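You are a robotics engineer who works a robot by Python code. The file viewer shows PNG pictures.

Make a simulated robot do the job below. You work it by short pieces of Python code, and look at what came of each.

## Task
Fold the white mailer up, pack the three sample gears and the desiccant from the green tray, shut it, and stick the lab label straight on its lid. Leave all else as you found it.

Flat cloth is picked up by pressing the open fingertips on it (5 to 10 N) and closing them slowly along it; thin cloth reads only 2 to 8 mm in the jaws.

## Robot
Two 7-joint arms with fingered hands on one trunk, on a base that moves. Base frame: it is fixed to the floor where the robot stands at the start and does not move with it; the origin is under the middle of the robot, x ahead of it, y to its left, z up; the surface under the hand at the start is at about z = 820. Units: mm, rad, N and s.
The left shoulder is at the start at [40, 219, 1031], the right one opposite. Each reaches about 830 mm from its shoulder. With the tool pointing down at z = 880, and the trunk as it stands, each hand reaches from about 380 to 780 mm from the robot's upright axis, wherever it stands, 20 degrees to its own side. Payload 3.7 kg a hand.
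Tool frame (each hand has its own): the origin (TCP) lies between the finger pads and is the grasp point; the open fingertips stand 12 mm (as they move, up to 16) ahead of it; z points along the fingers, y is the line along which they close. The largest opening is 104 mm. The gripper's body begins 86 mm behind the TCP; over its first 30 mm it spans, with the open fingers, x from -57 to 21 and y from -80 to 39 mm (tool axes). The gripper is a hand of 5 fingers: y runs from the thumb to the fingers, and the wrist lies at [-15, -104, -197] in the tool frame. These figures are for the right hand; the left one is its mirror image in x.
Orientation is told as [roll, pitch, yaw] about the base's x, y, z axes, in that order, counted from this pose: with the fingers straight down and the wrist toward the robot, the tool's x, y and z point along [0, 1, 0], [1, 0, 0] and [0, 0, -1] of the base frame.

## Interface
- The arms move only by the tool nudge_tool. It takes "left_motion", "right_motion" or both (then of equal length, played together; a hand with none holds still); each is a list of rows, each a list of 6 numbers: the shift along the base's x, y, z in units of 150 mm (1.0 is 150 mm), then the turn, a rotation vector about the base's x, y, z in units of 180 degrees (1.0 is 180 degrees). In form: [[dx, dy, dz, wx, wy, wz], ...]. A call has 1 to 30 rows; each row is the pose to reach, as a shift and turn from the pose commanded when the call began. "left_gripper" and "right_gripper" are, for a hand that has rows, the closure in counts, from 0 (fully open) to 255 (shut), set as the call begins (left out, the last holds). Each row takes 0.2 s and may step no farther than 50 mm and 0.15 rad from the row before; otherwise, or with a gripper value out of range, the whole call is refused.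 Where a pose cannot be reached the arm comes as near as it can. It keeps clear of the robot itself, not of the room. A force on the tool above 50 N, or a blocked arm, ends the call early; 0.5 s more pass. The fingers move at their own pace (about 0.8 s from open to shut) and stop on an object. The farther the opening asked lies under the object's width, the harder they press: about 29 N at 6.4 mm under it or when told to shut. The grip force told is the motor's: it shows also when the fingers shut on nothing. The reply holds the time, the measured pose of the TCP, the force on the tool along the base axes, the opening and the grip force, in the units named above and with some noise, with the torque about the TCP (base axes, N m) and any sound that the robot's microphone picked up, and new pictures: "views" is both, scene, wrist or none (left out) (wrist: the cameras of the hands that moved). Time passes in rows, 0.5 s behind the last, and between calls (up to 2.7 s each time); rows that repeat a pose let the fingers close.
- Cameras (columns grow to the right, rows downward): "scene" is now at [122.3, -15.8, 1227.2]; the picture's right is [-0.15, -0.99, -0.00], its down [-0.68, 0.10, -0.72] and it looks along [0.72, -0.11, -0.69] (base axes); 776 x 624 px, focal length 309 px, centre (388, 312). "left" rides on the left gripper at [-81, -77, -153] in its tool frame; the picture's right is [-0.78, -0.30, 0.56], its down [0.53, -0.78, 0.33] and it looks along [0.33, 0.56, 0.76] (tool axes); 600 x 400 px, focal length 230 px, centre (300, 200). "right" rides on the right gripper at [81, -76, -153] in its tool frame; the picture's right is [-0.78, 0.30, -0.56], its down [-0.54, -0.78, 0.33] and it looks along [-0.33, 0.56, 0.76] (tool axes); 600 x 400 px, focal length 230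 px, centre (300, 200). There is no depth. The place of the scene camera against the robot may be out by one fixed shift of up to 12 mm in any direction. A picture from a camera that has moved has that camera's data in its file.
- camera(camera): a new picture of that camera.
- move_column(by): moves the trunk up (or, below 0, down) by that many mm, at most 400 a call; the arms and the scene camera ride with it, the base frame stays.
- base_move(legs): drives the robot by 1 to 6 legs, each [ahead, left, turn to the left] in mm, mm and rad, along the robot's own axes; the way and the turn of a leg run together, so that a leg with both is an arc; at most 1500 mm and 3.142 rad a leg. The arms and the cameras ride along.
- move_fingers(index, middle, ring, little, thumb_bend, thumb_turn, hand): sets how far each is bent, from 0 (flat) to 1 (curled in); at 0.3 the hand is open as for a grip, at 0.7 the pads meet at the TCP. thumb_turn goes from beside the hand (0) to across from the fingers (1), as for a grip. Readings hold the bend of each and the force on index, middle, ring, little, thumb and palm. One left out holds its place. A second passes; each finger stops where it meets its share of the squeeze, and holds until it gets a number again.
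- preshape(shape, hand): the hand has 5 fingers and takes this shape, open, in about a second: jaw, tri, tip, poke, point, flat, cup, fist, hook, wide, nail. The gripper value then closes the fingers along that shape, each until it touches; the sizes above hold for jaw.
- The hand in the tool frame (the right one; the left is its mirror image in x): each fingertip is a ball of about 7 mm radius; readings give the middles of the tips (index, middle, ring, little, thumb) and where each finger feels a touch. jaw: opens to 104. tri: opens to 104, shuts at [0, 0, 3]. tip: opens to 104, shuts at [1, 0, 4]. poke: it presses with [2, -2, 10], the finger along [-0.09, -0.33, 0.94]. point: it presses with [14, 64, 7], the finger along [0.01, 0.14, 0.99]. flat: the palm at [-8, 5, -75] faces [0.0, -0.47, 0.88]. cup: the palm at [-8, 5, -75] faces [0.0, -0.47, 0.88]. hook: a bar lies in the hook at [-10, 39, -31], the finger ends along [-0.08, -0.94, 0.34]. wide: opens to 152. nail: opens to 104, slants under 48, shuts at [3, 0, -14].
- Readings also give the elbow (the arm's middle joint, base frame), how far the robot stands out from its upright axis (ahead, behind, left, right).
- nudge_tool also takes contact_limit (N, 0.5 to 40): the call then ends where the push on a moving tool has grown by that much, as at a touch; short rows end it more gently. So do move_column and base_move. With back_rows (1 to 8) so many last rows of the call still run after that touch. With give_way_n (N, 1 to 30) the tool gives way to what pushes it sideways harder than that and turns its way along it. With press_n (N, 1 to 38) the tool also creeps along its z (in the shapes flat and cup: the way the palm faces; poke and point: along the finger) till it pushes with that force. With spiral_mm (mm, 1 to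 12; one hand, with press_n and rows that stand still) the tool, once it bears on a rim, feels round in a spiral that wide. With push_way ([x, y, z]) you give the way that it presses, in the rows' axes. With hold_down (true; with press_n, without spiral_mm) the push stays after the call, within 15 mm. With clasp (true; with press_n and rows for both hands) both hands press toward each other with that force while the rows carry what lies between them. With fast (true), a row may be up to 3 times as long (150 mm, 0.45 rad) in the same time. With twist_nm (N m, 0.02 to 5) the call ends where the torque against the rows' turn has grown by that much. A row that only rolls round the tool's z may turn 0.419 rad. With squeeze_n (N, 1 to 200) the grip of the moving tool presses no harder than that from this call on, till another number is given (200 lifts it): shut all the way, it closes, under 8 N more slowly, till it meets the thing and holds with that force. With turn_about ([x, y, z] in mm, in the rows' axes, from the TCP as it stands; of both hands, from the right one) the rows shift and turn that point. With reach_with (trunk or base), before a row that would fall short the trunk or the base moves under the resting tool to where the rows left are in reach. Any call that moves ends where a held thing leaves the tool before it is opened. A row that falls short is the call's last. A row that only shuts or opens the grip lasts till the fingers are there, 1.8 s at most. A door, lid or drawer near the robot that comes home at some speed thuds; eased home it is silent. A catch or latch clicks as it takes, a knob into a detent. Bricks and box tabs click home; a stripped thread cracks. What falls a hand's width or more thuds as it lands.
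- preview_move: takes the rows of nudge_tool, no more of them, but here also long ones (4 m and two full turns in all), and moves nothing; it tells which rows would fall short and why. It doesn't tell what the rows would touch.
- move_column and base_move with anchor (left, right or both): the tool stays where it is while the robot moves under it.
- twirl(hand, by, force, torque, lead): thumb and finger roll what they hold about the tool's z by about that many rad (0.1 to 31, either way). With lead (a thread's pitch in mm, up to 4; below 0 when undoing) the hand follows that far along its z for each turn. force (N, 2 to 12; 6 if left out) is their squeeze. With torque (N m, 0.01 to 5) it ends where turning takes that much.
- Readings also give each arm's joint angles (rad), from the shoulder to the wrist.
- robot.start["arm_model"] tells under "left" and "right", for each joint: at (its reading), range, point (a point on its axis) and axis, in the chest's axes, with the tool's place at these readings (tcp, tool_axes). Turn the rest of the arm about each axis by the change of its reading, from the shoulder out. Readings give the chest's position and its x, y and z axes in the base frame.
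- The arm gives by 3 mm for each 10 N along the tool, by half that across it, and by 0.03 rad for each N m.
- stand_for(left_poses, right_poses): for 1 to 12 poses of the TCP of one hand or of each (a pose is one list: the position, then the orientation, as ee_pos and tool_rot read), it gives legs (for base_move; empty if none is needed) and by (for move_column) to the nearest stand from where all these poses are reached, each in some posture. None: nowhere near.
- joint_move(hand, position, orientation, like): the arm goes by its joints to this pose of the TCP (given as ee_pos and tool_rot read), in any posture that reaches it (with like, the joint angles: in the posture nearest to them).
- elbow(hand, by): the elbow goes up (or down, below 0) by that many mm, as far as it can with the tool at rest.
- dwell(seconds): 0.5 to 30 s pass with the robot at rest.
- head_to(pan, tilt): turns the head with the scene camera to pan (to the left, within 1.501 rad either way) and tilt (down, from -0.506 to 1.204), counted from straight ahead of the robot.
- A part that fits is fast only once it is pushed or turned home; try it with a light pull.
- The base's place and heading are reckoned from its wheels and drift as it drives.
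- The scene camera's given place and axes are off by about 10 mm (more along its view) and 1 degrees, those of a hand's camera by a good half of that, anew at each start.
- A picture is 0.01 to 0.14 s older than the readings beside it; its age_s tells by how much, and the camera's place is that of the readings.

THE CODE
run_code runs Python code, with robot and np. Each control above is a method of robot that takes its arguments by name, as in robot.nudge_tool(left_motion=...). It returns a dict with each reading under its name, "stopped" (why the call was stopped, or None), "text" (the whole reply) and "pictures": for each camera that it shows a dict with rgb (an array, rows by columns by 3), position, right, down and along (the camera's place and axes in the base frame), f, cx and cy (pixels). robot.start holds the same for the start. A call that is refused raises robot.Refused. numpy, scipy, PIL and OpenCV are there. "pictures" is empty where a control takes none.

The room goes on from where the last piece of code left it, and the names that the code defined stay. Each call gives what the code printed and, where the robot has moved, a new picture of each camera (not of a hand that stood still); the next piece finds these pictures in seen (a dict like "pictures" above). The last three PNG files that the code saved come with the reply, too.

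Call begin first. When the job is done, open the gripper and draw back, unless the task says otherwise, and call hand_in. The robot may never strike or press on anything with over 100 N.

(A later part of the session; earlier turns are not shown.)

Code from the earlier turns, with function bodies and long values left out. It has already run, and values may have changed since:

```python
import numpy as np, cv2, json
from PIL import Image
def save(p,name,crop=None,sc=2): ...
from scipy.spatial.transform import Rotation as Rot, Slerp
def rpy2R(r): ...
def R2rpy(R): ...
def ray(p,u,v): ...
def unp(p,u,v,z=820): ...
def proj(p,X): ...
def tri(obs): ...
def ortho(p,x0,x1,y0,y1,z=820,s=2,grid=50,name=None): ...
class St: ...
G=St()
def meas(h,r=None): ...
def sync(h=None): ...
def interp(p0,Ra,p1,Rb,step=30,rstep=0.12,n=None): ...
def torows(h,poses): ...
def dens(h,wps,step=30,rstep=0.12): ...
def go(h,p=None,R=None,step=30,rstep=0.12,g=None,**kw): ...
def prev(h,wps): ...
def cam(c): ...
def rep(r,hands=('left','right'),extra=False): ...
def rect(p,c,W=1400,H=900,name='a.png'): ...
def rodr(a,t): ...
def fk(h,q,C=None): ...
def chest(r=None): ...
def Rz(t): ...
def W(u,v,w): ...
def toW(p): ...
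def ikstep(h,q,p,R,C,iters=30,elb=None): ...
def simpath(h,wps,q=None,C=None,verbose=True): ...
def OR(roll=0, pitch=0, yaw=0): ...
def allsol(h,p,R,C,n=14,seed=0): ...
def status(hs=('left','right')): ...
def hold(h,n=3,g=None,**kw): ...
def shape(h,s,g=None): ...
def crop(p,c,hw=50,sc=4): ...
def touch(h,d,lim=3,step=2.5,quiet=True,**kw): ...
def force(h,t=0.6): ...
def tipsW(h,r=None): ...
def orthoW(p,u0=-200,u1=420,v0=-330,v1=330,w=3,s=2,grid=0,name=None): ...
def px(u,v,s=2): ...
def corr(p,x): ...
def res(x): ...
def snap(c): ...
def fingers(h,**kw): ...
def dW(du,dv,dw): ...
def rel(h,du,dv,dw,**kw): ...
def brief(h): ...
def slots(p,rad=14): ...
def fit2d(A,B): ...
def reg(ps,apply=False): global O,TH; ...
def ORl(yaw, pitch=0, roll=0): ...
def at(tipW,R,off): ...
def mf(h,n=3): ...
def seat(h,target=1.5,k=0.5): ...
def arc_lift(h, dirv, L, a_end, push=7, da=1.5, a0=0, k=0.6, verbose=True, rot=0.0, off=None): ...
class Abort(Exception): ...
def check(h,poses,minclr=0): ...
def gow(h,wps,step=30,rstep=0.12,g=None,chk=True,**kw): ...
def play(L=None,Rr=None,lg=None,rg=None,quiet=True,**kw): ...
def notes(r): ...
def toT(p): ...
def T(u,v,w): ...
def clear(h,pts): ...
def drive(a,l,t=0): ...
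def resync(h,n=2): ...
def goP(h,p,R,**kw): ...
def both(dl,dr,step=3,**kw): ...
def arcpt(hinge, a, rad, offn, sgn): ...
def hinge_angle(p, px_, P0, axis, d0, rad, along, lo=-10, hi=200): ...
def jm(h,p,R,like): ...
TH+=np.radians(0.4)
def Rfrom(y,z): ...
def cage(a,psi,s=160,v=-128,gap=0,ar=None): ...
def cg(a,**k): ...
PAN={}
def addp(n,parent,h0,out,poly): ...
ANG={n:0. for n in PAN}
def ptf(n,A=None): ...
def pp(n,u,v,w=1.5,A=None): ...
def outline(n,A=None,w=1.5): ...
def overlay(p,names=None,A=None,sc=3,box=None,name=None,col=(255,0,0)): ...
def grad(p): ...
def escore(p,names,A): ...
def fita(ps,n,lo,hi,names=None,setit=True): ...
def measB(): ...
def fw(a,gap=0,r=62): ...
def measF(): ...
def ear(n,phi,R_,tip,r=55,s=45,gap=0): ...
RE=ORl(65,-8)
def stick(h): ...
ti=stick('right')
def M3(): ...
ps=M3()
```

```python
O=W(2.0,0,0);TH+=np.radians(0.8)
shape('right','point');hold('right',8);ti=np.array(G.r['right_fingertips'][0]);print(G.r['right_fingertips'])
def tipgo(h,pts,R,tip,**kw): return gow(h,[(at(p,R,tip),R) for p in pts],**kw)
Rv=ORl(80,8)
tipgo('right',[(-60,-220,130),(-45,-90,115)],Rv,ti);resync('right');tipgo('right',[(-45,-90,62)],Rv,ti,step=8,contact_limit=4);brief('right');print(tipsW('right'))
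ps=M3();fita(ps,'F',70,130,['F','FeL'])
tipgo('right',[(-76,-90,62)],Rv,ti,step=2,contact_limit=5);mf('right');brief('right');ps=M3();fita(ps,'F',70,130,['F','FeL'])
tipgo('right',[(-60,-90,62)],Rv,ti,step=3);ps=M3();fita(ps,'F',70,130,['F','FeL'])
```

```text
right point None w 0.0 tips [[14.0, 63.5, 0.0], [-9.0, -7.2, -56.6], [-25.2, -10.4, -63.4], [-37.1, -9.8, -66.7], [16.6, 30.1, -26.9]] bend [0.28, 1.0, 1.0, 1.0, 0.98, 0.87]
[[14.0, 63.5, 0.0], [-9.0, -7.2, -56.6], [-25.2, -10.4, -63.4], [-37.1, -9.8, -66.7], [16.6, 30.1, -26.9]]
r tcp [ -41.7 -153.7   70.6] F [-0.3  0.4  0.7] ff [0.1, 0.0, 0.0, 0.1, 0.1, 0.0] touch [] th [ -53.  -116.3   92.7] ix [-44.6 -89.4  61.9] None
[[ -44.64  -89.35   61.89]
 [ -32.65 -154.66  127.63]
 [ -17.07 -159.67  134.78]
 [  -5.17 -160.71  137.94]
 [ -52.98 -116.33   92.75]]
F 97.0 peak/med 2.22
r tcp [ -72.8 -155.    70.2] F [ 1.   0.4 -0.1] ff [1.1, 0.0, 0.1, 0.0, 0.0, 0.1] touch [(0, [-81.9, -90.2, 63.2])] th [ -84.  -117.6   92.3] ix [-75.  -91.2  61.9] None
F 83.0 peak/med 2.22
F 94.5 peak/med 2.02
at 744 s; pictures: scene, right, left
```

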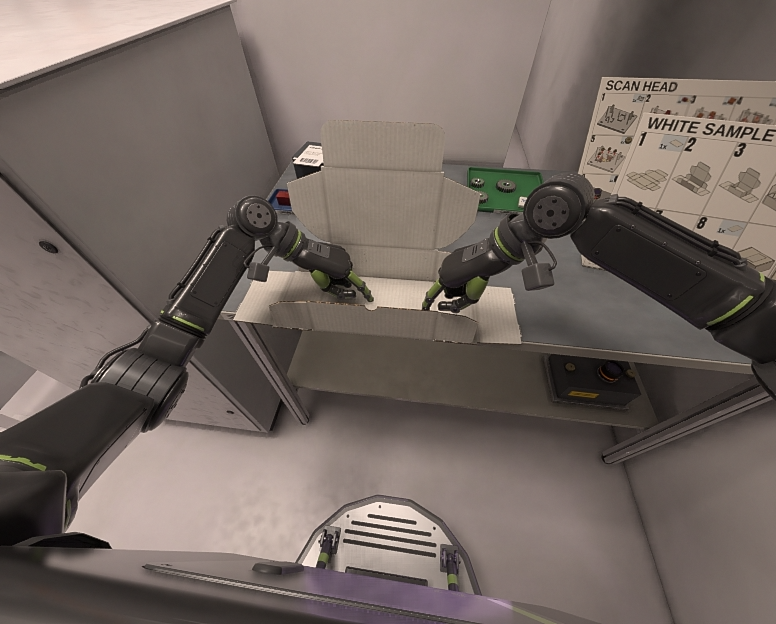

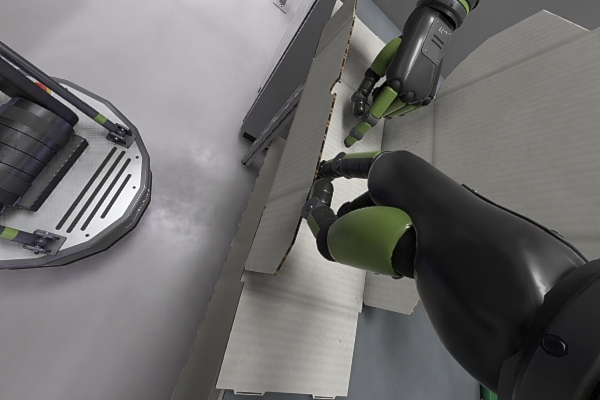

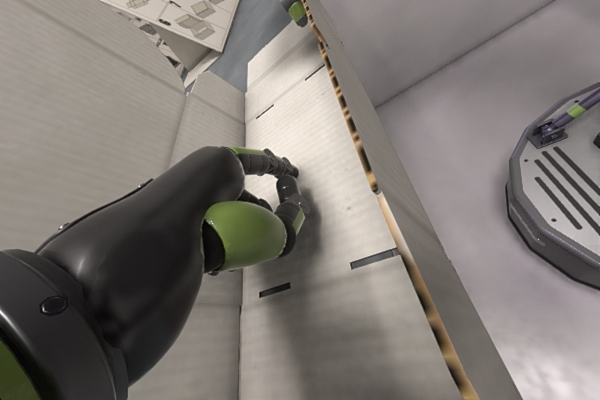

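```python
def fin(a,r=64):
    c,d,n=arcpt((-76.5,1.5),a,r,-8.5,-1);return (c[0],-90,c[1])
Rv2=Rot.from_rotvec(dW(0,1,0)*np.radians(20)).as_matrix()@Rv
gow('right',[(at(fin(85),Rv,ti),Rv),(at(fin(73),Rv2,ti),Rv2),(at(fin(62),Rv2,ti),Rv2)],step=3,rstep=0.05,contact_limit=8);mf('right');brief('right');ps=M3();fita(ps,'F',45,130,['F','FeL'])
G.r=robot.dwell(seconds=1.5)
gow('right',[(at(fin(75),Rv2,ti),Rv2),(at(fin(88),Rv2,ti),Rv2),(at(fin(100),Rv2,ti),Rv2)],step=3);mf('right');brief('right');ps=M3();fita(ps,'F',60,130,['F','FeL'])
```

```text
r tcp [ -91.6 -154.8   71.3] F [0.9 0.5 0.6] ff [1.4, 0.1, 0.1, 0.0, 0.0, 0.0] touch [(0, [-102.1, -85.7, 59.3])] th [ -94.6 -117.4   95.9] ix [-96.8 -92.1  62.5] None
F 63.0 peak/med 2.51
r tcp [ -51.9 -154.4   70.1] F [ 0.1 -0.1 -0.3] ff [0.0, 0.0, 0.1, 0.1, 0.0, 0.0] touch [] th [ -55.1 -117.    94.7] ix [-57.8 -92.   63.2] None
F 76.0 peak/med 2.26
at 755 s; pictures: scene, right, left
```

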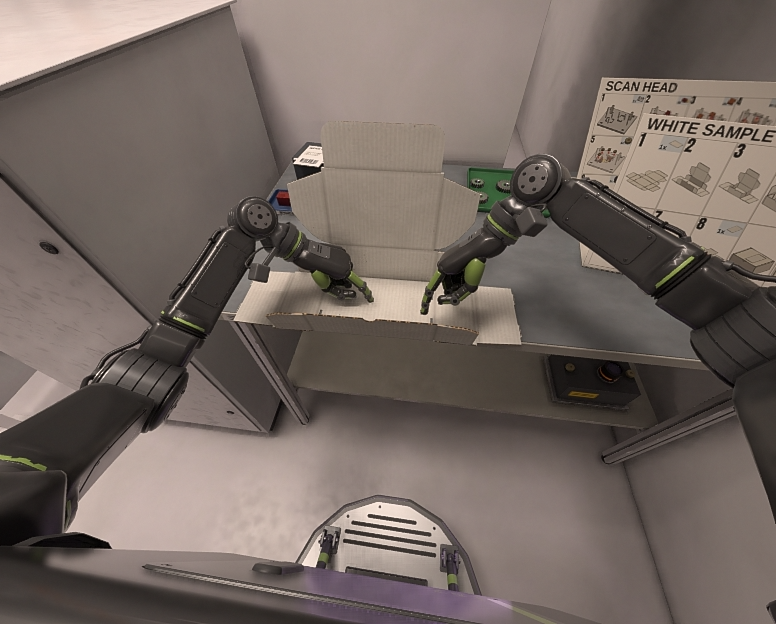

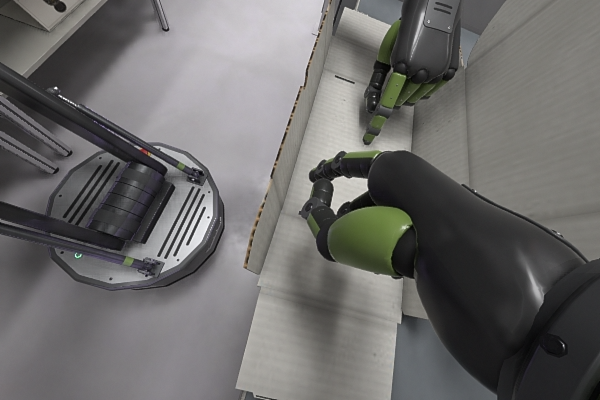

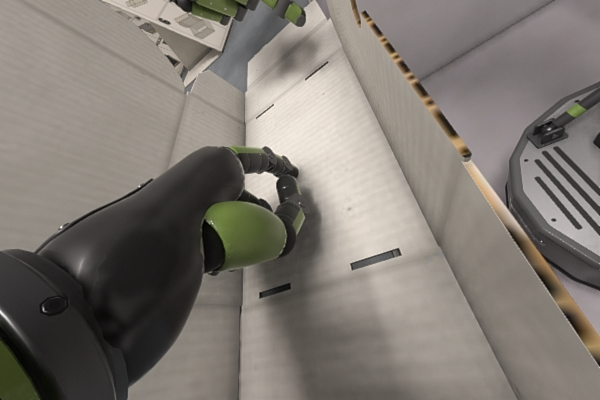

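```python
def fout(a,r=64,gap=0):
    c,d,n=arcpt((-76.5,1.5),a,r,8.5+gap,-1);return (c[0],-90,c[1])
Rv3=ORl(50,-12)
gow('right',[(at((-58,-92,115),Rv2,ti),Rv2),(at((-125,-90,110),Rv3,ti),Rv3)]);resync('right')
tipgo('right',[fout(68,gap=5)],Rv3,ti,step=8,contact_limit=4);brief('right')
tipgo('right',[fout(a) for a in (80,90,100,110,118)],Rv3,ti,step=3,contact_limit=9);mf('right');brief('right');ps=M3();fita(ps,'F',90,135,['F','FeL'])
G.r=robot.dwell(seconds=1.5)
tipgo('right',[fout(a) for a in (110,100,90,78)],Rv3,ti,step=3);mf('right');brief('right');ps=M3();fita(ps,'F',60,130,['F','FeL']);reg([ps[1]])
```

```text
r tcp [-140.9 -145.7   41.7] F [0.3 0.1 0.1] ff [0.1, 0.0, 0.1, 0.0, 0.0, 0.0] touch [] th [-138.1 -115.    74.3] ix [-112.8  -90.7   54.5] None
r tcp [ -83.9 -145.3   49.5] F [-2.5 -0.7  0.4] ff [2.1, 0.0, 0.1, 0.0, 0.0, 0.1] touch [(0, [-46.9, -85.4, 59.8])] th [ -81.2 -114.6   82.2] ix [-54.4 -88.3  63.1] None
F 117.5 peak/med 1.84
r tcp [-126.5 -145.    48.3] F [-0.1 -0.1 -0.1] ff [0.0, 0.1, 0.0, 0.1, 0.1, 0.1] touch [] th [-123.6 -114.3   81. ] ix [-97.2 -89.4  61.2] None
F 89.0 peak/med 2.17
n 4 shift [-3.1  -1.47] deg -0.14 res 1.5
at 773 s; pictures: scene, right, left
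```

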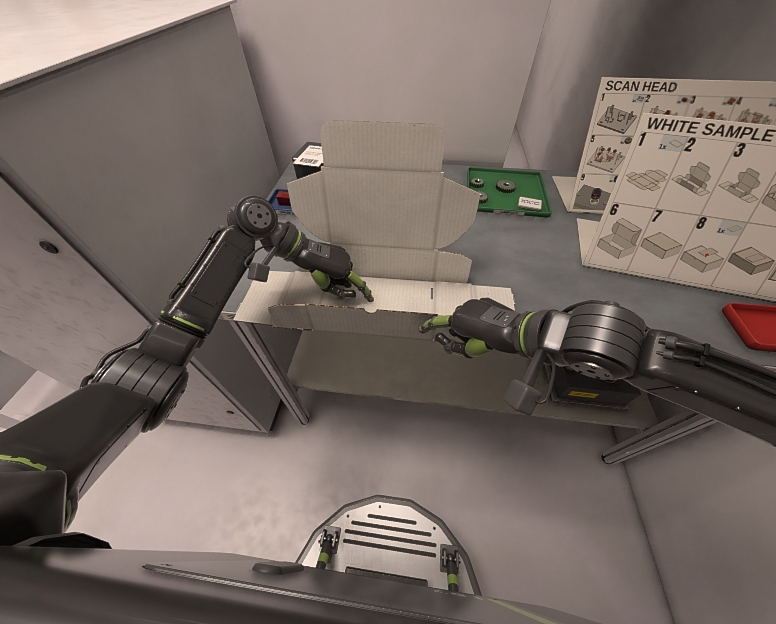

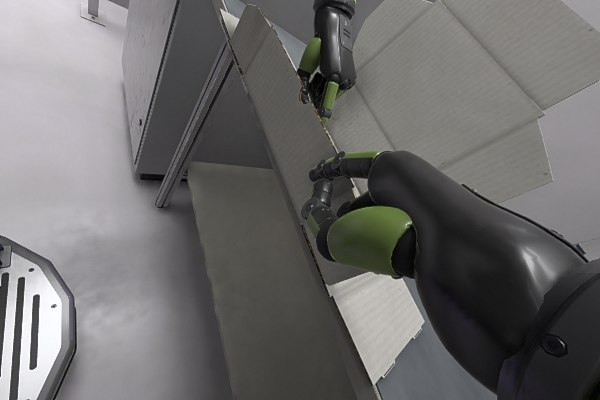

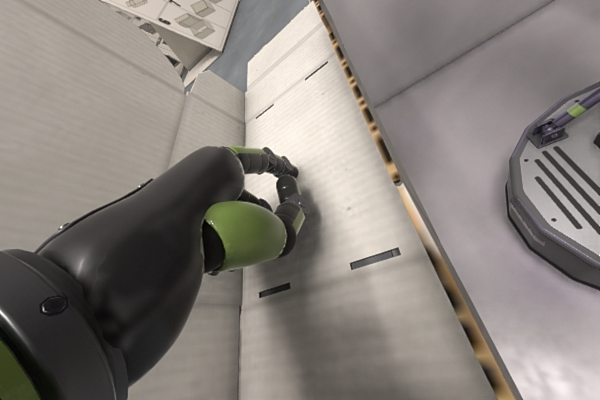

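```python
def regN(cs=('left',),n=3,apply=True):
    return reg([snap(c) for c in cs for i in range(n)],apply)
regN();ANG['FeR']=0
def ear2(n,phi,yaw,tip,r=61,s=13,gap=0,lean=24,pitch=8):
    su=-1 if n[0]=='F' else 1;sv=1 if n[-1]=='L' else -1
    X=pp(n,su*(76.5+s),sv*(114.5+r),-6.5-gap,{**ANG,n:phi})
    ph=np.radians(phi);nin=np.array([-su*np.cos(ph),-sv*np.sin(ph),0])
    R_=Rot.from_rotvec(dW(*np.cross([0,0,-1.],nin))*np.radians(lean)).as_matrix()@ORl(yaw,pitch)
    return at(X,R_,tip),R_
def e2(phi,**k): return ear2('FeR',phi,np.interp(phi,[0,120],[50,70]),ti,**k)
simpath('right',[e2(0,gap=25,s=40),e2(0,gap=8)]+[e2(a) for a in (0,30,60,90,124)])
gow('right',[e2(0,gap=25,s=40),e2(0,gap=10)],step=15);resync('right');print(tipsW('right'))
for a in (0,15,30,45):
    gow('right',[e2(x) for x in ([a-8,a] if a else [0])],step=3,rstep=0.04,contact_limit=4);st=G.r['stopped'];mf('right');brief('right')
    if st:break
ps=M3();fita(ps,'F',80,120,['F','FeL']);fita(ps,'FeR',-10,70)
```

```text
n 12 shift [-3.11 -1.48] deg -0.14 res 1.5
 err 0 q=[ 0.85  1.19 -1.27  2.45  0.5  -0.92  0.47] elbow=[-382. -567.  234.] wrist=[-260. -301.  213.]
 err 0 q=[ 0.82  1.14 -1.29  2.35  0.45 -0.86  0.46] elbow=[-375. -560.  221.] wrist=[-243. -301.  187.]
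 err 0 q=[ 0.83  1.13 -1.29  2.32  0.48 -0.86  0.44] elbow=[-371. -558.  220.] wrist=[-235. -300.  187.]
 err 0 q=[ 0.96  1.14 -1.39  2.08  0.92 -0.48  0.09] elbow=[-363. -559.  235.] wrist=[-178. -341.  169.]
 err 0 q=[ 1.11  1.02 -1.5   1.8   1.74 -0.45 -0.6 ] elbow=[-323. -540.  238.] wrist=[-111. -353.  159.]
 err 0 q=[ 1.12  0.84 -1.43  1.54  2.03 -0.72 -0.81] elbow=[-281. -504.  223.] wrist=[ -48. -338.  159.]
 err 0 q=[ 1.21  0.64 -1.46  1.32  2.09 -0.99 -0.77] elbow=[-235. -456.  228.] wrist=[   3. -294.  173.]
[[ -94.87 -174.99   13.69]
 [-141.68 -236.41   65.06]
 [-134.5  -248.47   76.1 ]
 [-126.81 -255.26   83.  ]
 [-126.22 -193.16   33.6 ]]
r tcp [-115.5 -234.1   10.4] F [-0.1  0.2  0.1] ff [0.0, 0.1, 0.0, 0.1, 0.0, 0.0] touch [] th [-116.2 -196.2   34.3] ix [ -84.7 -178.1   14.6] None
r tcp [ -94.7 -234.     5.8] F [-0.8  0.   0. ] ff [0.8, 0.0, 0.0, 0.1, 0.0, 0.0] touch [(0, [-60.3, -173.7, 11.6])] th [ -97.3 -198.2   32.8] ix [ -66.8 -177.    14.7] None
r tcp [ -76.5 -230.9    1.2] F [-0.6 -0.6  0.4] ff [0.7, 0.0, 0.0, 0.0, 0.0, 0.1] touch [(0, [-45.6, -168.4, 11.8])] th [ -80.6 -197.8   31.2] ix [ -53.3 -171.9   14.3] None
r tcp [ -60.3 -223.4   -2.2] F [-0.8 -0.8 -0. ] ff [1.0, 0.0, 0.0, 0.0, 0.0, 0.0] touch [(0, [-32.4, -159.8, 10.2])] th [ -64.6 -192.7   30.3] ix [ -39.8 -164.    14. ] None
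F 90.0 peak/med 1.99
FeR 43.5 peak/med 1.78
at 787 s; pictures: scene, right, left
```

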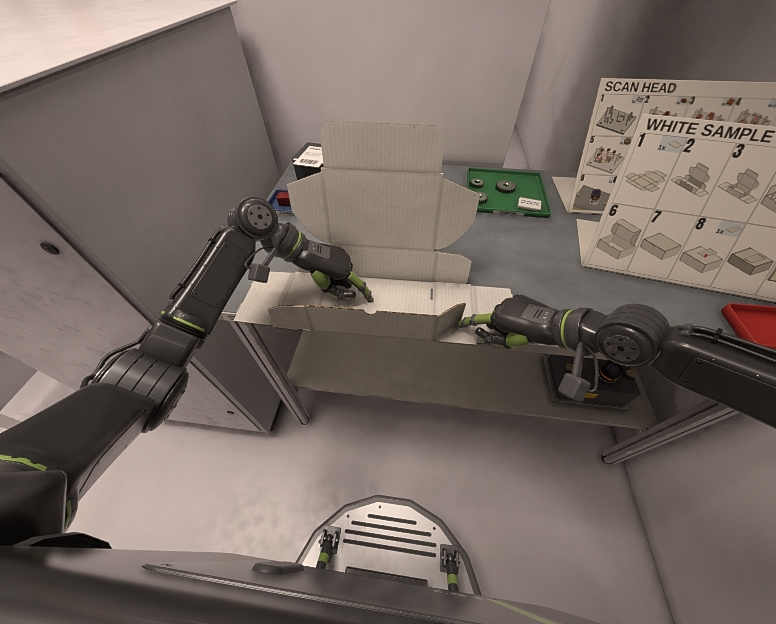

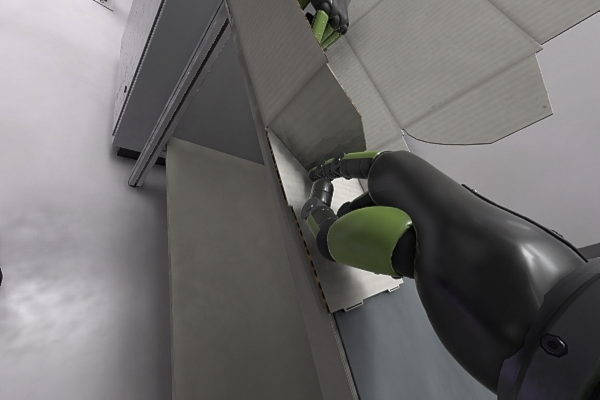

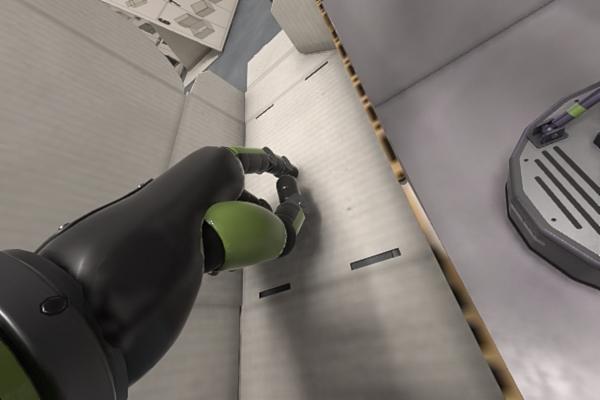

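```python
def e2(phi,**k): return ear2('FeR',phi,np.interp(phi,[0,45,120],[50,57,62]),ti,lean=np.interp(phi,[45,120],[24,17]),**k)
def sweep(h,f,angs,lim=4,da=8,verbose=True):
    prev_=None
    for a in angs:
        xs=[a] if prev_ is None else list(np.linspace(prev_,a,int(np.ceil(abs(a-prev_)/da))+1)[1:])
        gow(h,[f(x) for x in xs],step=3,rstep=0.04,contact_limit=lim);st=G.r['stopped'];mf(h)
        if verbose or st: print(a,end=' ');brief(h)
        prev_=a
        if st: print('stopped',st);return False
    return True
sweep('right',e2,(50,75,100,123))
ps=M3();fita(ps,'F',80,120,['F','FeL']);fita(ps,'FeR',100,140)
sweep('right',e2,(115,80))
ps=M3();fita(ps,'F',80,120,['F','FeL']);fita(ps,'FeR',70,120);overlay(ps[1],['F','FeR','base'],sc=4,name='a.png',box=(200,0,420,150));
```

```text
50 r tcp [ -57.  -219.4   -3. ] F [-0.7 -0.5  0.2] ff [0.7, 0.0, 0.0, 0.0, 0.0, 0.0] touch [(0, [-30.5, -157.5, 9.1])] th [ -60.4 -189.5   30.3] ix [ -36.8 -162.4   12.2] None
75 r tcp [ -39.8 -197.8   -1. ] F [-0.3 -0.8 -0.4] ff [0.9, 0.1, 0.0, 0.0, 0.1, 0.1] touch [(0, [-21.3, -129.0, 10.3])] th [ -39.7 -168.9   33.3] ix [ -20.1 -138.5   13.7] None
100 r tcp [ -32.6 -173.6    2.4] F [ 0.  -0.8  0.3] ff [0.6, 0.0, 0.1, 0.0, 0.0, 0.1] touch [(0, [-15.3, -104.1, 8.9])] th [ -29.  -143.8   35.7] ix [ -12.3 -113.6   13.8] None
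123 r tcp [ -38.1 -151.8   10.9] F [ 0.3 -0.6  0.4] ff [0.7, 0.1, 0.0, 0.0, 0.1, 0.1] touch [(0, [-23.5, -82.3, 11.2])] th [ -32.9 -119.3   41.4] ix [-21.4 -89.8  15.2] None
F 87.0 peak/med 1.92
FeR 121.0 peak/med 1.64
115 r tcp [ -34.9 -159.    11.2] F [ 0.4 -0.5  0.2] ff [0.3, 0.1, 0.0, 0.1, 0.0, 0.1] touch [(0, [-20.6, -90.8, 13.2])] th [ -30.1 -127.3   42.6] ix [-17.8 -99.5  16.1] None
80 r tcp [ -38.4 -192.8    2.9] F [ 0.1 -0.1  0.3] ff [0.1, 0.0, 0.0, 0.0, 0.0, 0.1] touch [] th [ -37.5 -164.1   37.4] ix [ -19.3 -134.4   17.4] None
F 83.5 peak/med 1.90
FeR 87.5 peak/med 2.28
at 807 s; pictures: scene, right, left, a.png
```

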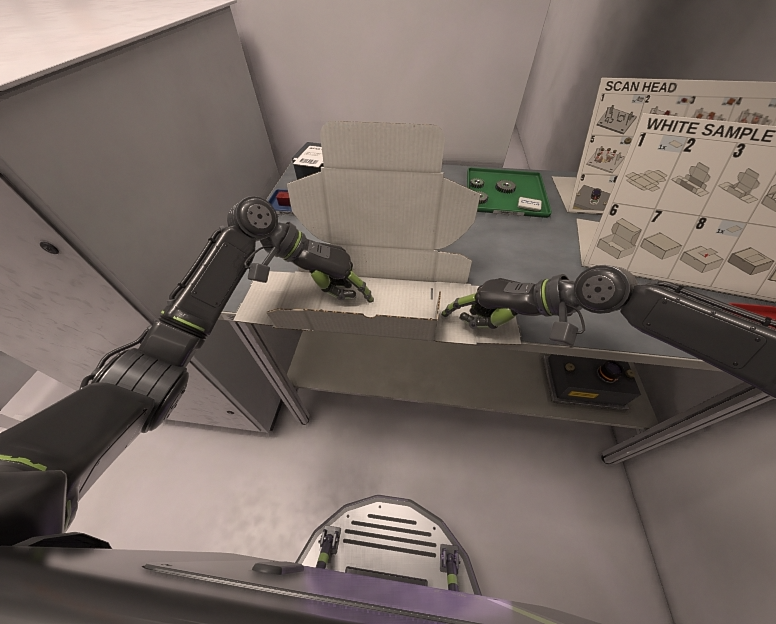

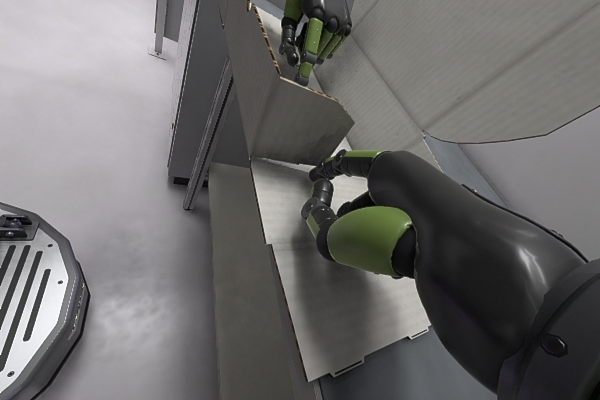

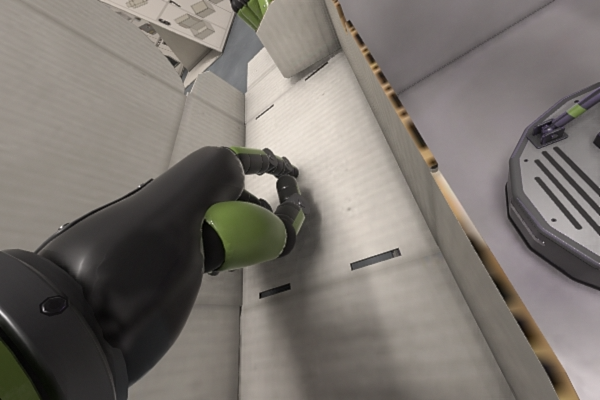

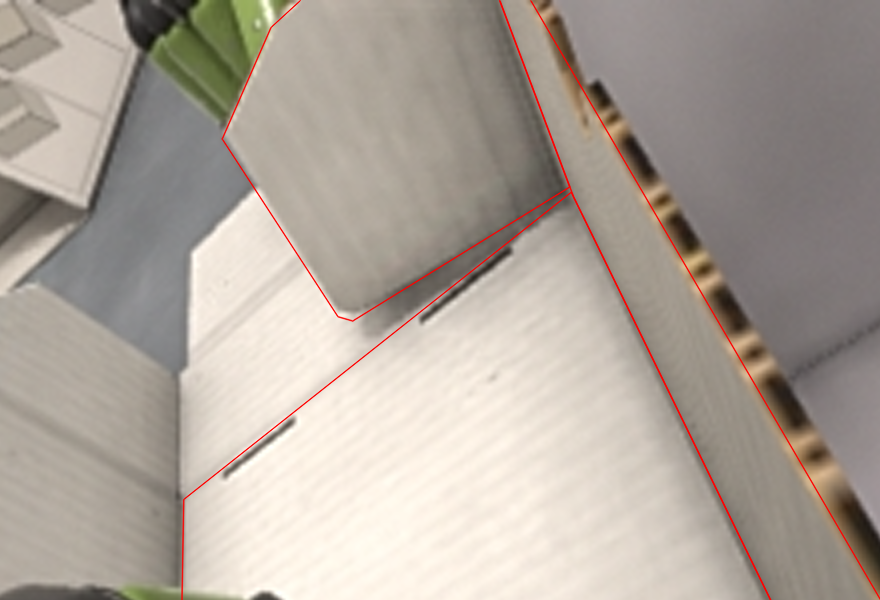

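```python
ANG['F']=88
sweep('right',e2,(90,129),verbose=False);brief('right')
ps=M3();fita(ps,'F',75,120,['F','FeL']);fita(ps,'FeR',100,140);ANG['F']=88
sweep('right',e2,(120,80),verbose=False)
ps=M3();fita(ps,'F',75,120,['F','FeL']);fita(ps,'FeR',70,120);fita(ps,'B',70,100,['wL','tuck','BeL','BeR'])
def e3(phi,**k): return ear2('BeR',phi,np.interp(phi,[0,60,120],[85,85,85]),ti,lean=np.interp(phi,[0,45,120],[14,20,22]),pitch=np.interp(phi,[0,60],[-8,4]),**k)
simpath('right',[e3(0,gap=-20,r=120,s=30),e3(0,gap=10,r=110),e3(0,gap=10)]+[e3(a) for a in (0,30,60,90,128)])
# hand envelope check against wing plane
def handpts(p,R,h='right'):
    P=np.array([(13,64,0),(13,64,-30),(13,55,-65),(22,45,-75),(-58,40,-75),(-58,30,-40),(-10,38,-35),(-30,35,-38),(-45,45,-70),(22,10,-125),(-50,10,-125),(22,-50,-110),(27,-20,-40),(-15,-104,-197),(81,-76,-153)],float)
    if h=='left':P[:,0]*=-1
    return toW(p+P@R.T)
def inpanel(n,X,m=0):
    R,t=ptf(n);x=(X-t)@R
    return np.array([np.hypot(max(0,-cv2.pointPolygonTest(PAN[n]['poly'].astype(np.float32),(float(a[0]),float(a[1])),True)),a[2]-1.5) for a in x])
for a in (0,15,30,45,60,90,128):
    X=handpts(*e3(a));print(a,[(n,int(inpanel(n,X).min())) for n in('wR','lid','FeR','SR')])
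```

```text
r tcp [ -38.9 -147.2   13.9] F [-0.  -0.5  0.1] ff [0.7, 0.0, 0.0, 0.0, 0.0, 0.1] touch [(0, [-26.3, -76.6, 12.7])] th [ -33.2 -114.2   43.8] ix [-22.2 -84.6  16.7] None
F 86.5 peak/med 1.87
FeR 127.5 peak/med 1.70
F 83.5 peak/med 1.80
FeR 96.0 peak/med 2.00
B 79.0 peak/med 1.26
 err 27 q=[ 1.32  0.46 -1.33  0.5   2.12 -1.53 -1.44] elbow=[-198. -405.  250.] wrist=[  92. -423.  205.]
 err 49 q=[ 1.29  0.43 -1.31  0.5   2.09 -1.45 -1.44] elbow=[-197. -398.  241.] wrist=[  92. -408.  190.]
 err 45 q=[ 1.28  0.35 -1.29  0.5   2.07 -1.42 -1.38] elbow=[-189. -375.  238.] wrist=[ 100. -364.  187.]
 err 34 q=[ 1.28  0.36 -1.29  0.5   2.06 -1.44 -1.38] elbow=[-189. -376.  238.] wrist=[  99. -366.  187.]
 err 26 q=[ 1.3   0.23 -1.27  0.2   2.1  -1.6  -1.52] elbow=[-178. -337.  241.] wrist=[ 105. -374.  173.]
 err 0 q=[ 1.19  0.46 -1.23  0.72  2.13 -1.4  -1.36] elbow=[-208. -406.  218.] wrist=[  78. -363.  169.]
 err 0 q=[ 1.09  0.6  -1.2   1.1   2.1  -1.13 -1.32] elbow=[-238. -445.  200.] wrist=[  35. -343.  164.]
 err 0 q=[ 1.09  0.63 -1.26  1.35  1.9  -0.83 -1.21] elbow=[-245. -455.  202.] wrist=[  -0. -294.  175.]
0 [('wR', 53), ('lid', 81), ('FeR', 115), ('SR', 14)]
15 [('wR', 53), ('lid', 81), ('FeR', 103), ('SR', 14)]
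30 [('wR', 55), ('lid', 80), ('FeR', 89), ('SR', 17)]
45 [('wR', 58), ('lid', 80), ('FeR', 74), ('SR', 19)]
60 [('wR', 50), ('lid', 78), ('FeR', 58), ('SR', 21)]
90 [('wR', 29), ('lid', 60), ('FeR', 30), ('SR', 24)]
128 [('wR', 17), ('lid', 28), ('FeR', 25), ('SR', 37)]
at 820 s; pictures: scene, right, left
```

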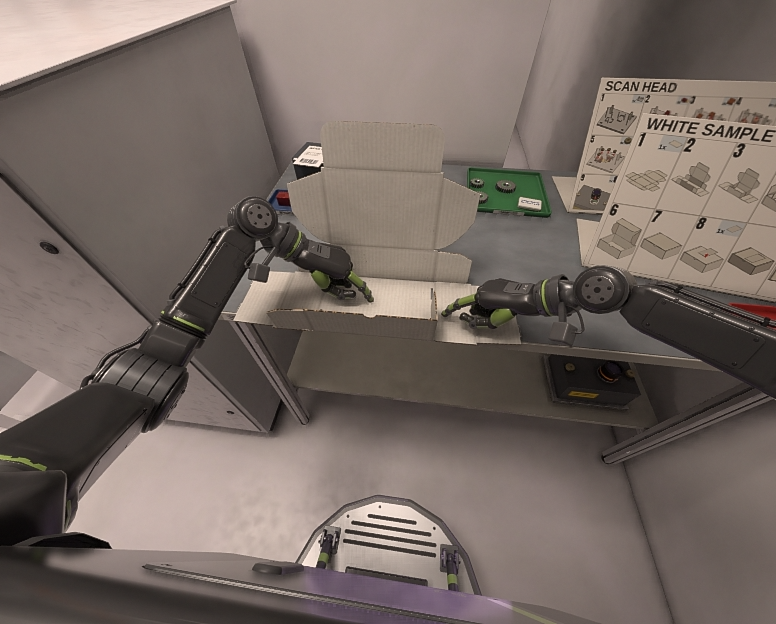

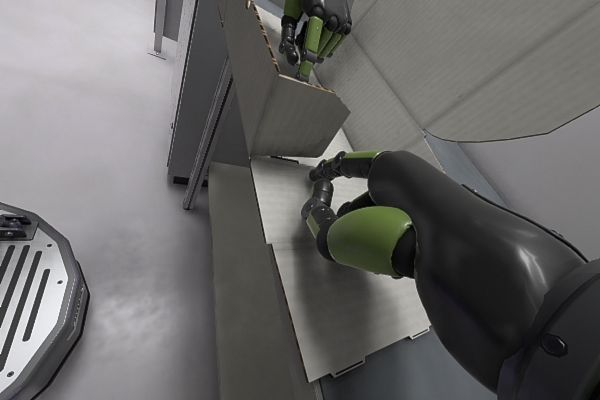

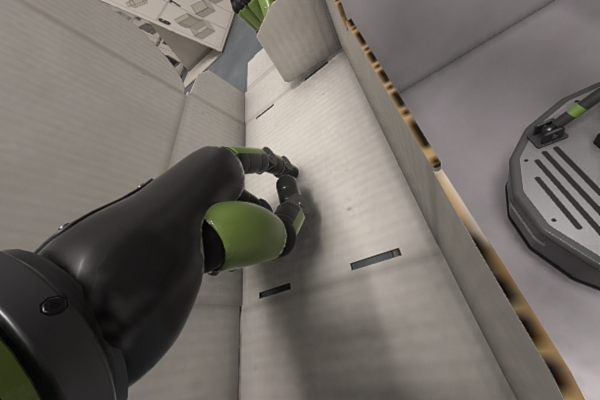

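```python
def e3(phi,**k): return ear2('BeR',phi,np.interp(phi,[0,60,120],[68,72,85]),ti,lean=np.interp(phi,[0,45,120],[15,18,22]),pitch=np.interp(phi,[0,30,70],[-14,-6,4]),**k)
pre=[(at((-20,-200,30),G.cmd['right'][1],ti),G.cmd['right'][1]),e3(0,gap=-40,r=115,s=25),e3(0,gap=10,r=110,s=16),e3(0,gap=10,s=14)]
simpath('right',pre+[e3(a) for a in (0,15,30,60,90,128)])
for a in (0,15,30,45,60,90,128):
    X=handpts(*e3(a));print(a,[(n,int(inpanel(n,X).min())) for n in('wR','lid','FeR','SR')])
gow('right',pre[:3],step=15);resync('right');gow('right',pre[3:],step=6,contact_limit=4);brief('right');print(tipsW('right'))
sweep('right',e3,(0,15,30,45))
ps=M3();fita(ps,'B',70,100,['wL','tuck','BeL']);fita(ps,'BeR',10,70)
```

```text
err 0 q=[ 1.09  1.04 -1.36  1.66  1.97 -0.74 -0.76] elbow=[-328. -544.  242.] wrist=[ -78. -402.  185.]
 err 0 q=[ 1.21  0.72 -1.31  0.98  2.15 -1.21 -1.08] elbow=[-249. -477.  235.] wrist=[  39. -436.  191.]
 err 0 q=[ 1.26  0.43 -1.3   0.43  2.16 -1.35 -1.3 ] elbow=[-199. -399.  235.] wrist=[  86. -431.  173.]
 err 0 q=[ 1.24  0.44 -1.32  0.61  2.14 -1.23 -1.17] elbow=[-202. -400.  229.] wrist=[  86. -382.  171.]
 err 0 q=[ 1.23  0.5  -1.32  0.73  2.14 -1.2  -1.12] elbow=[-210. -417.  227.] wrist=[  76. -382.  172.]
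 err 0 q=[ 1.22  0.53 -1.32  0.78  2.15 -1.22 -1.1 ] elbow=[-215. -425.  226.] wrist=[  70. -384.  172.]
 err 0 q=[ 1.2   0.56 -1.32  0.86  2.16 -1.22 -1.08] elbow=[-222. -436.  224.] wrist=[  62. -382.  172.]
 err 0 q=[ 1.17  0.64 -1.31  1.07  2.14 -1.13 -1.06] elbow=[-238. -457.  220.] wrist=[  37. -366.  172.]
 err 0 q=[ 1.11  0.67 -1.28  1.21  2.12 -1.   -1.18] elbow=[-247. -463.  209.] wrist=[  17. -342.  167.]
 err 0 q=[ 1.13  0.64 -1.32  1.35  1.95 -0.8  -1.22] elbow=[-242. -457.  210.] wrist=[  -0. -294.  175.]
0 [('wR', 57), ('lid', 83), ('FeR', 115), ('SR', 14)]
15 [('wR', 58), ('lid', 83), ('FeR', 103), ('SR', 14)]
30 [('wR', 59), ('lid', 82), ('FeR', 89), ('SR', 17)]
45 [('wR', 62), ('lid', 81), ('FeR', 74), ('SR', 19)]
60 [('wR', 62), ('lid', 79), ('FeR', 58), ('SR', 21)]
90 [('wR', 36), ('lid', 66), ('FeR', 30), ('SR', 24)]
128 [('wR', 17), ('lid', 28), ('FeR', 25), ('SR', 37)]
r tcp [  82.1 -239.6   -0.8] F [-0.4  0.7 -0.3] ff [0.0, 0.0, 0.1, 0.0, 0.0, 0.2] touch [] th [  83.7 -210.6   33.5] ix [  95.5 -178.    11.2] None
[[  95.5  -178.04   11.23]
 [  96.5  -262.09   50.4 ]
 [ 110.81 -272.55   52.58]
 [ 122.26 -277.2    52.96]
 [  83.74 -210.62   33.46]]
0 r tcp [  73.2 -238.4    0.7] F [0.2 0.1 0.3] ff [0.2, 0.0, 0.0, 0.0, 0.0, 0.0] touch [] th [  74.9 -209.5   35. ] ix [  86.8 -176.9   12.8] None
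15 r tcp [  59.  -238.2    3.5] F [ 0.5  0.2 -0.3] ff [0.8, 0.0, 0.0, 0.0, 0.1, 0.0] touch [(0, [65.1, -175.2, 16.6])] th [  61.1 -209.7   38.1] ix [  71.6 -176.6   16.1] None
30 r tcp [  45.5 -233.9    6. ] F [ 0.5 -0.5 -0.5] ff [1.0, 0.0, 0.1, 0.0, 0.0, 0.1] touch [(0, [53.0, -167.1, 18.7])] th [  47.4 -205.9   41.1] ix [  56.7 -172.2   19.4] None
45 r tcp [  33.2 -226.3    7.1] F [ 0.7 -0.5  0.1] ff [0.9, 0.0, 0.1, 0.0, 0.0, 0.0] touch [(0, [38.6, -156.7, 19.4])] th [  33.7 -198.9   42.6] ix [  41.8 -164.7   21.7] None
B 81.5 peak/med 1.30
BeR 45.0 peak/med 2.15
at 836 s; pictures: scene, right
```

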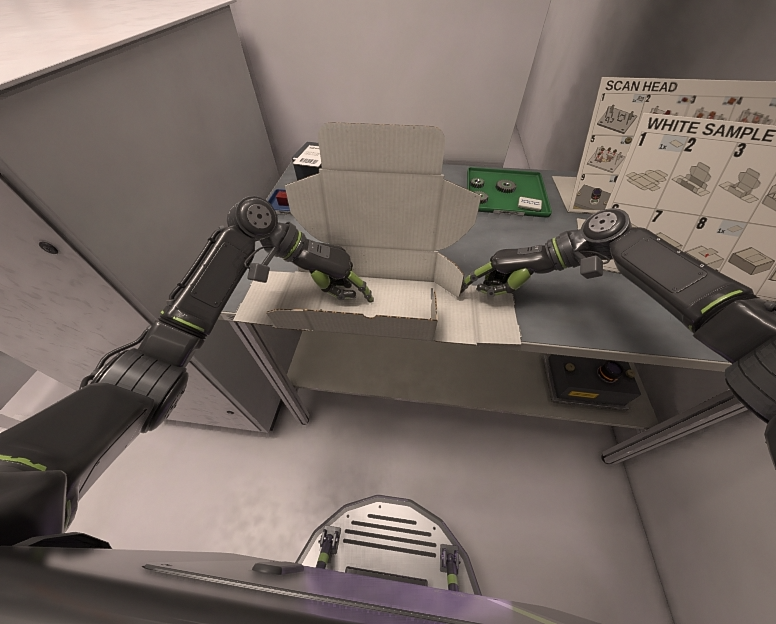

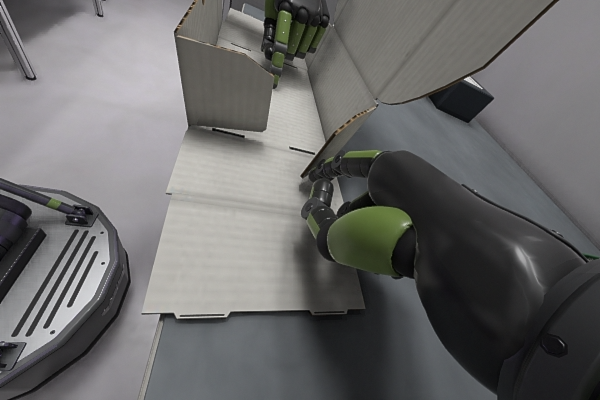

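```python
ANG['B']=81
sweep('right',e3,(50,80,105,127))
ps=M3();fita(ps,'BeR',100,140)
sweep('right',e3,(118,78),verbose=False)
gow('right',[(at((20,-210,50),ORl(80,-5),ti),ORl(80,-5))],step=15)
ps=M3();fita(ps,'B',70,100,['wL','tuck','BeL','wR']);fita(ps,'BeR',70,120);fita(ps,'F',75,120,['F','FeL']);fita(ps,'FeR',70,120)
overlay(ps[2],['F','FeR','base','BeR','B','SR'],sc=2,name='a.png');
```

```text
50 r tcp [  28.8 -221.9    5.2] F [ 0.6 -0.7 -0.5] ff [0.6, 0.0, 0.1, 0.0, 0.1, 0.0] touch [(0, [33.5, -152.7, 17.5])] th [  28.8 -194.5   40.8] ix [  37.8 -160.1   20.5] None
80 r tcp [  17.9 -195.2    6.8] F [ 0.4 -0.6 -0.5] ff [0.6, 0.1, 0.1, 0.0, 0.1, 0.0] touch [(0, [16.2, -124.7, 21.9])] th [  10.7 -169.2   42.6] ix [  19.9 -133.6   24.7] None
105 r tcp [  23.8 -168.3    5.4] F [ 0.1 -0.7 -0.1] ff [0.6, 0.1, 0.0, 0.1, 0.1, 0.0] touch [(0, [22.9, -99.7, 20.8])] th [   8.5 -143.5   39.5] ix [  18.4 -107.    23.9] None
127 r tcp [  34.4 -145.4   11.5] F [-0.3 -0.9  0.3] ff [0.8, 0.0, 0.0, 0.0, 0.1, 0.0] touch [(0, [29.4, -75.4, 22.3])] th [  13.6 -119.1   41.3] ix [ 24.8 -83.2  25.2] None
BeR 126.0 peak/med 1.65
B 82.5 peak/med 1.68
BeR 87.0 peak/med 1.95
F 87.0 peak/med 1.96
FeR 87.0 peak/med 1.25
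at 858 s; pictures: scene, right, left, a.png
```

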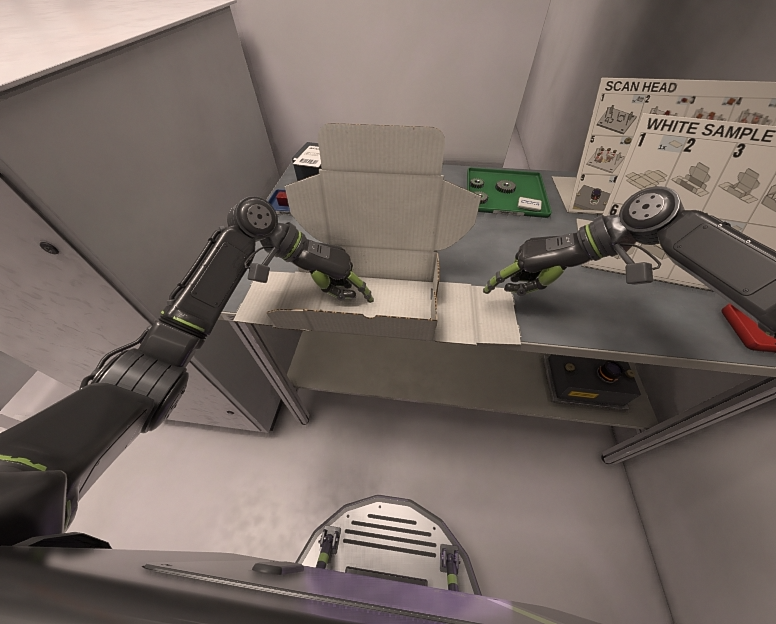

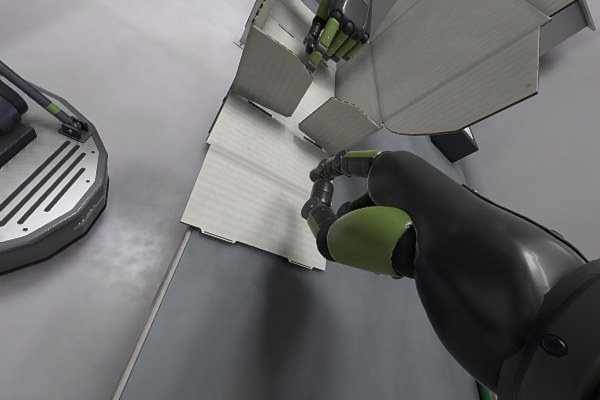

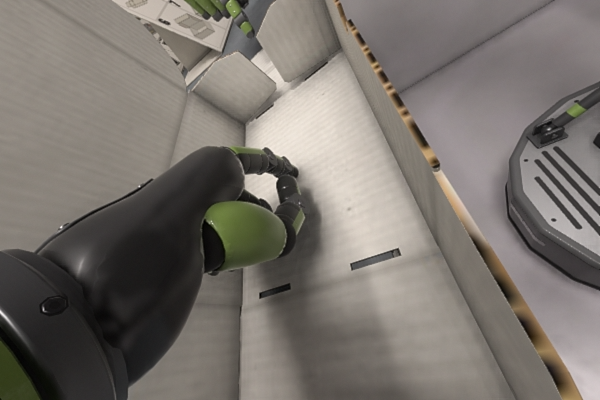

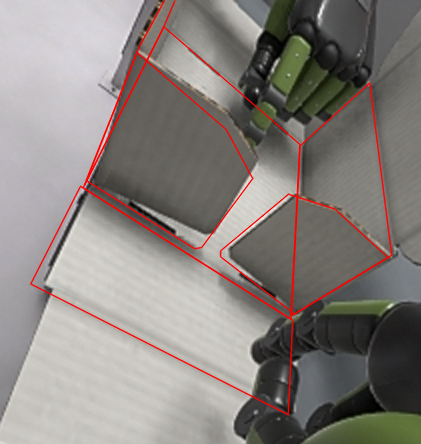

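```python
def fitpose(ps,names,rng=6,rt=2.0,apply=True):
    global O,TH
    O0,T0=O.copy(),TH;best=np.zeros(3)
    def sc(x):
        global O,TH
        O=O0+Rz(T0)@np.array([x[0],x[1],0]);TH=T0+np.radians(x[2]);return sum(escore(p,names,ANG) for p in ps)
    bs=sc(best);s0=bs
    for du in np.arange(-rng,rng+.1,2):
        for dv in np.arange(-rng,rng+.1,2):
            for dt in np.arange(-rt,rt+.1,1):
                s=sc((du,dv,dt))
                if s>bs:bs=s;best=np.array((du,dv,dt),float)
    for st in (1,0.5,0.25):
        imp=True
        while imp:
            imp=False
            for k in range(3):
                for sg in(-1,1):
                    x=best.copy();x[k]+=sg*st*(0.4 if k==2 else 1);s=sc(x)
                    if s>bs:bs=s;best=x;imp=True
    print('pose',best,'gain %.2f'%(bs/s0))
    if apply: sc(best)
    else: O,TH=O0,T0
    return best
gow('right',[(at((0,-230,110),ORl(75,-5),ti),ORl(75,-5))],step=15)
ps=M3()
fitpose([ps[0]],['SR','IR','SL','IL'],apply=False);fitpose([ps[2]],['SR','IR'],apply=False)
fitpose([ps[0],ps[2]],['SR','IR','SL','IL'])
for i in range(2):
    fita(ps,'B',70,100,['wL','tuck','BeL','wR','BeR']);fita(ps,'BeR',70,120);fita(ps,'F',75,120,['F','FeL','FeR']);fita(ps,'FeR',70,120)
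Image.fromarray(np.hstack([overlay(ps[2],['F','FeR','base','BeR','B','SR','IR'],sc=3,box=(160,0,440,300)),overlay(ps[0],None,sc=3,box=(220,100,540,400))])).save('a.png')
```

```text
pose [4.75 4.25 0.  ] gain 2.06
pose [1.5  4.75 0.8 ] gain 2.45
pose [4.75 4.5  0.  ] gain 1.93
B 82.5 peak/med 1.72
BeR 86.5 peak/med 1.36
F 83.0 peak/med 1.82
FeR 93.0 peak/med 1.58
B 82.5 peak/med 1.73
BeR 86.5 peak/med 1.36
F 83.5 peak/med 1.97
FeR 93.0 peak/med 1.59
at 859 s; pictures: scene, right, left, a.png
```

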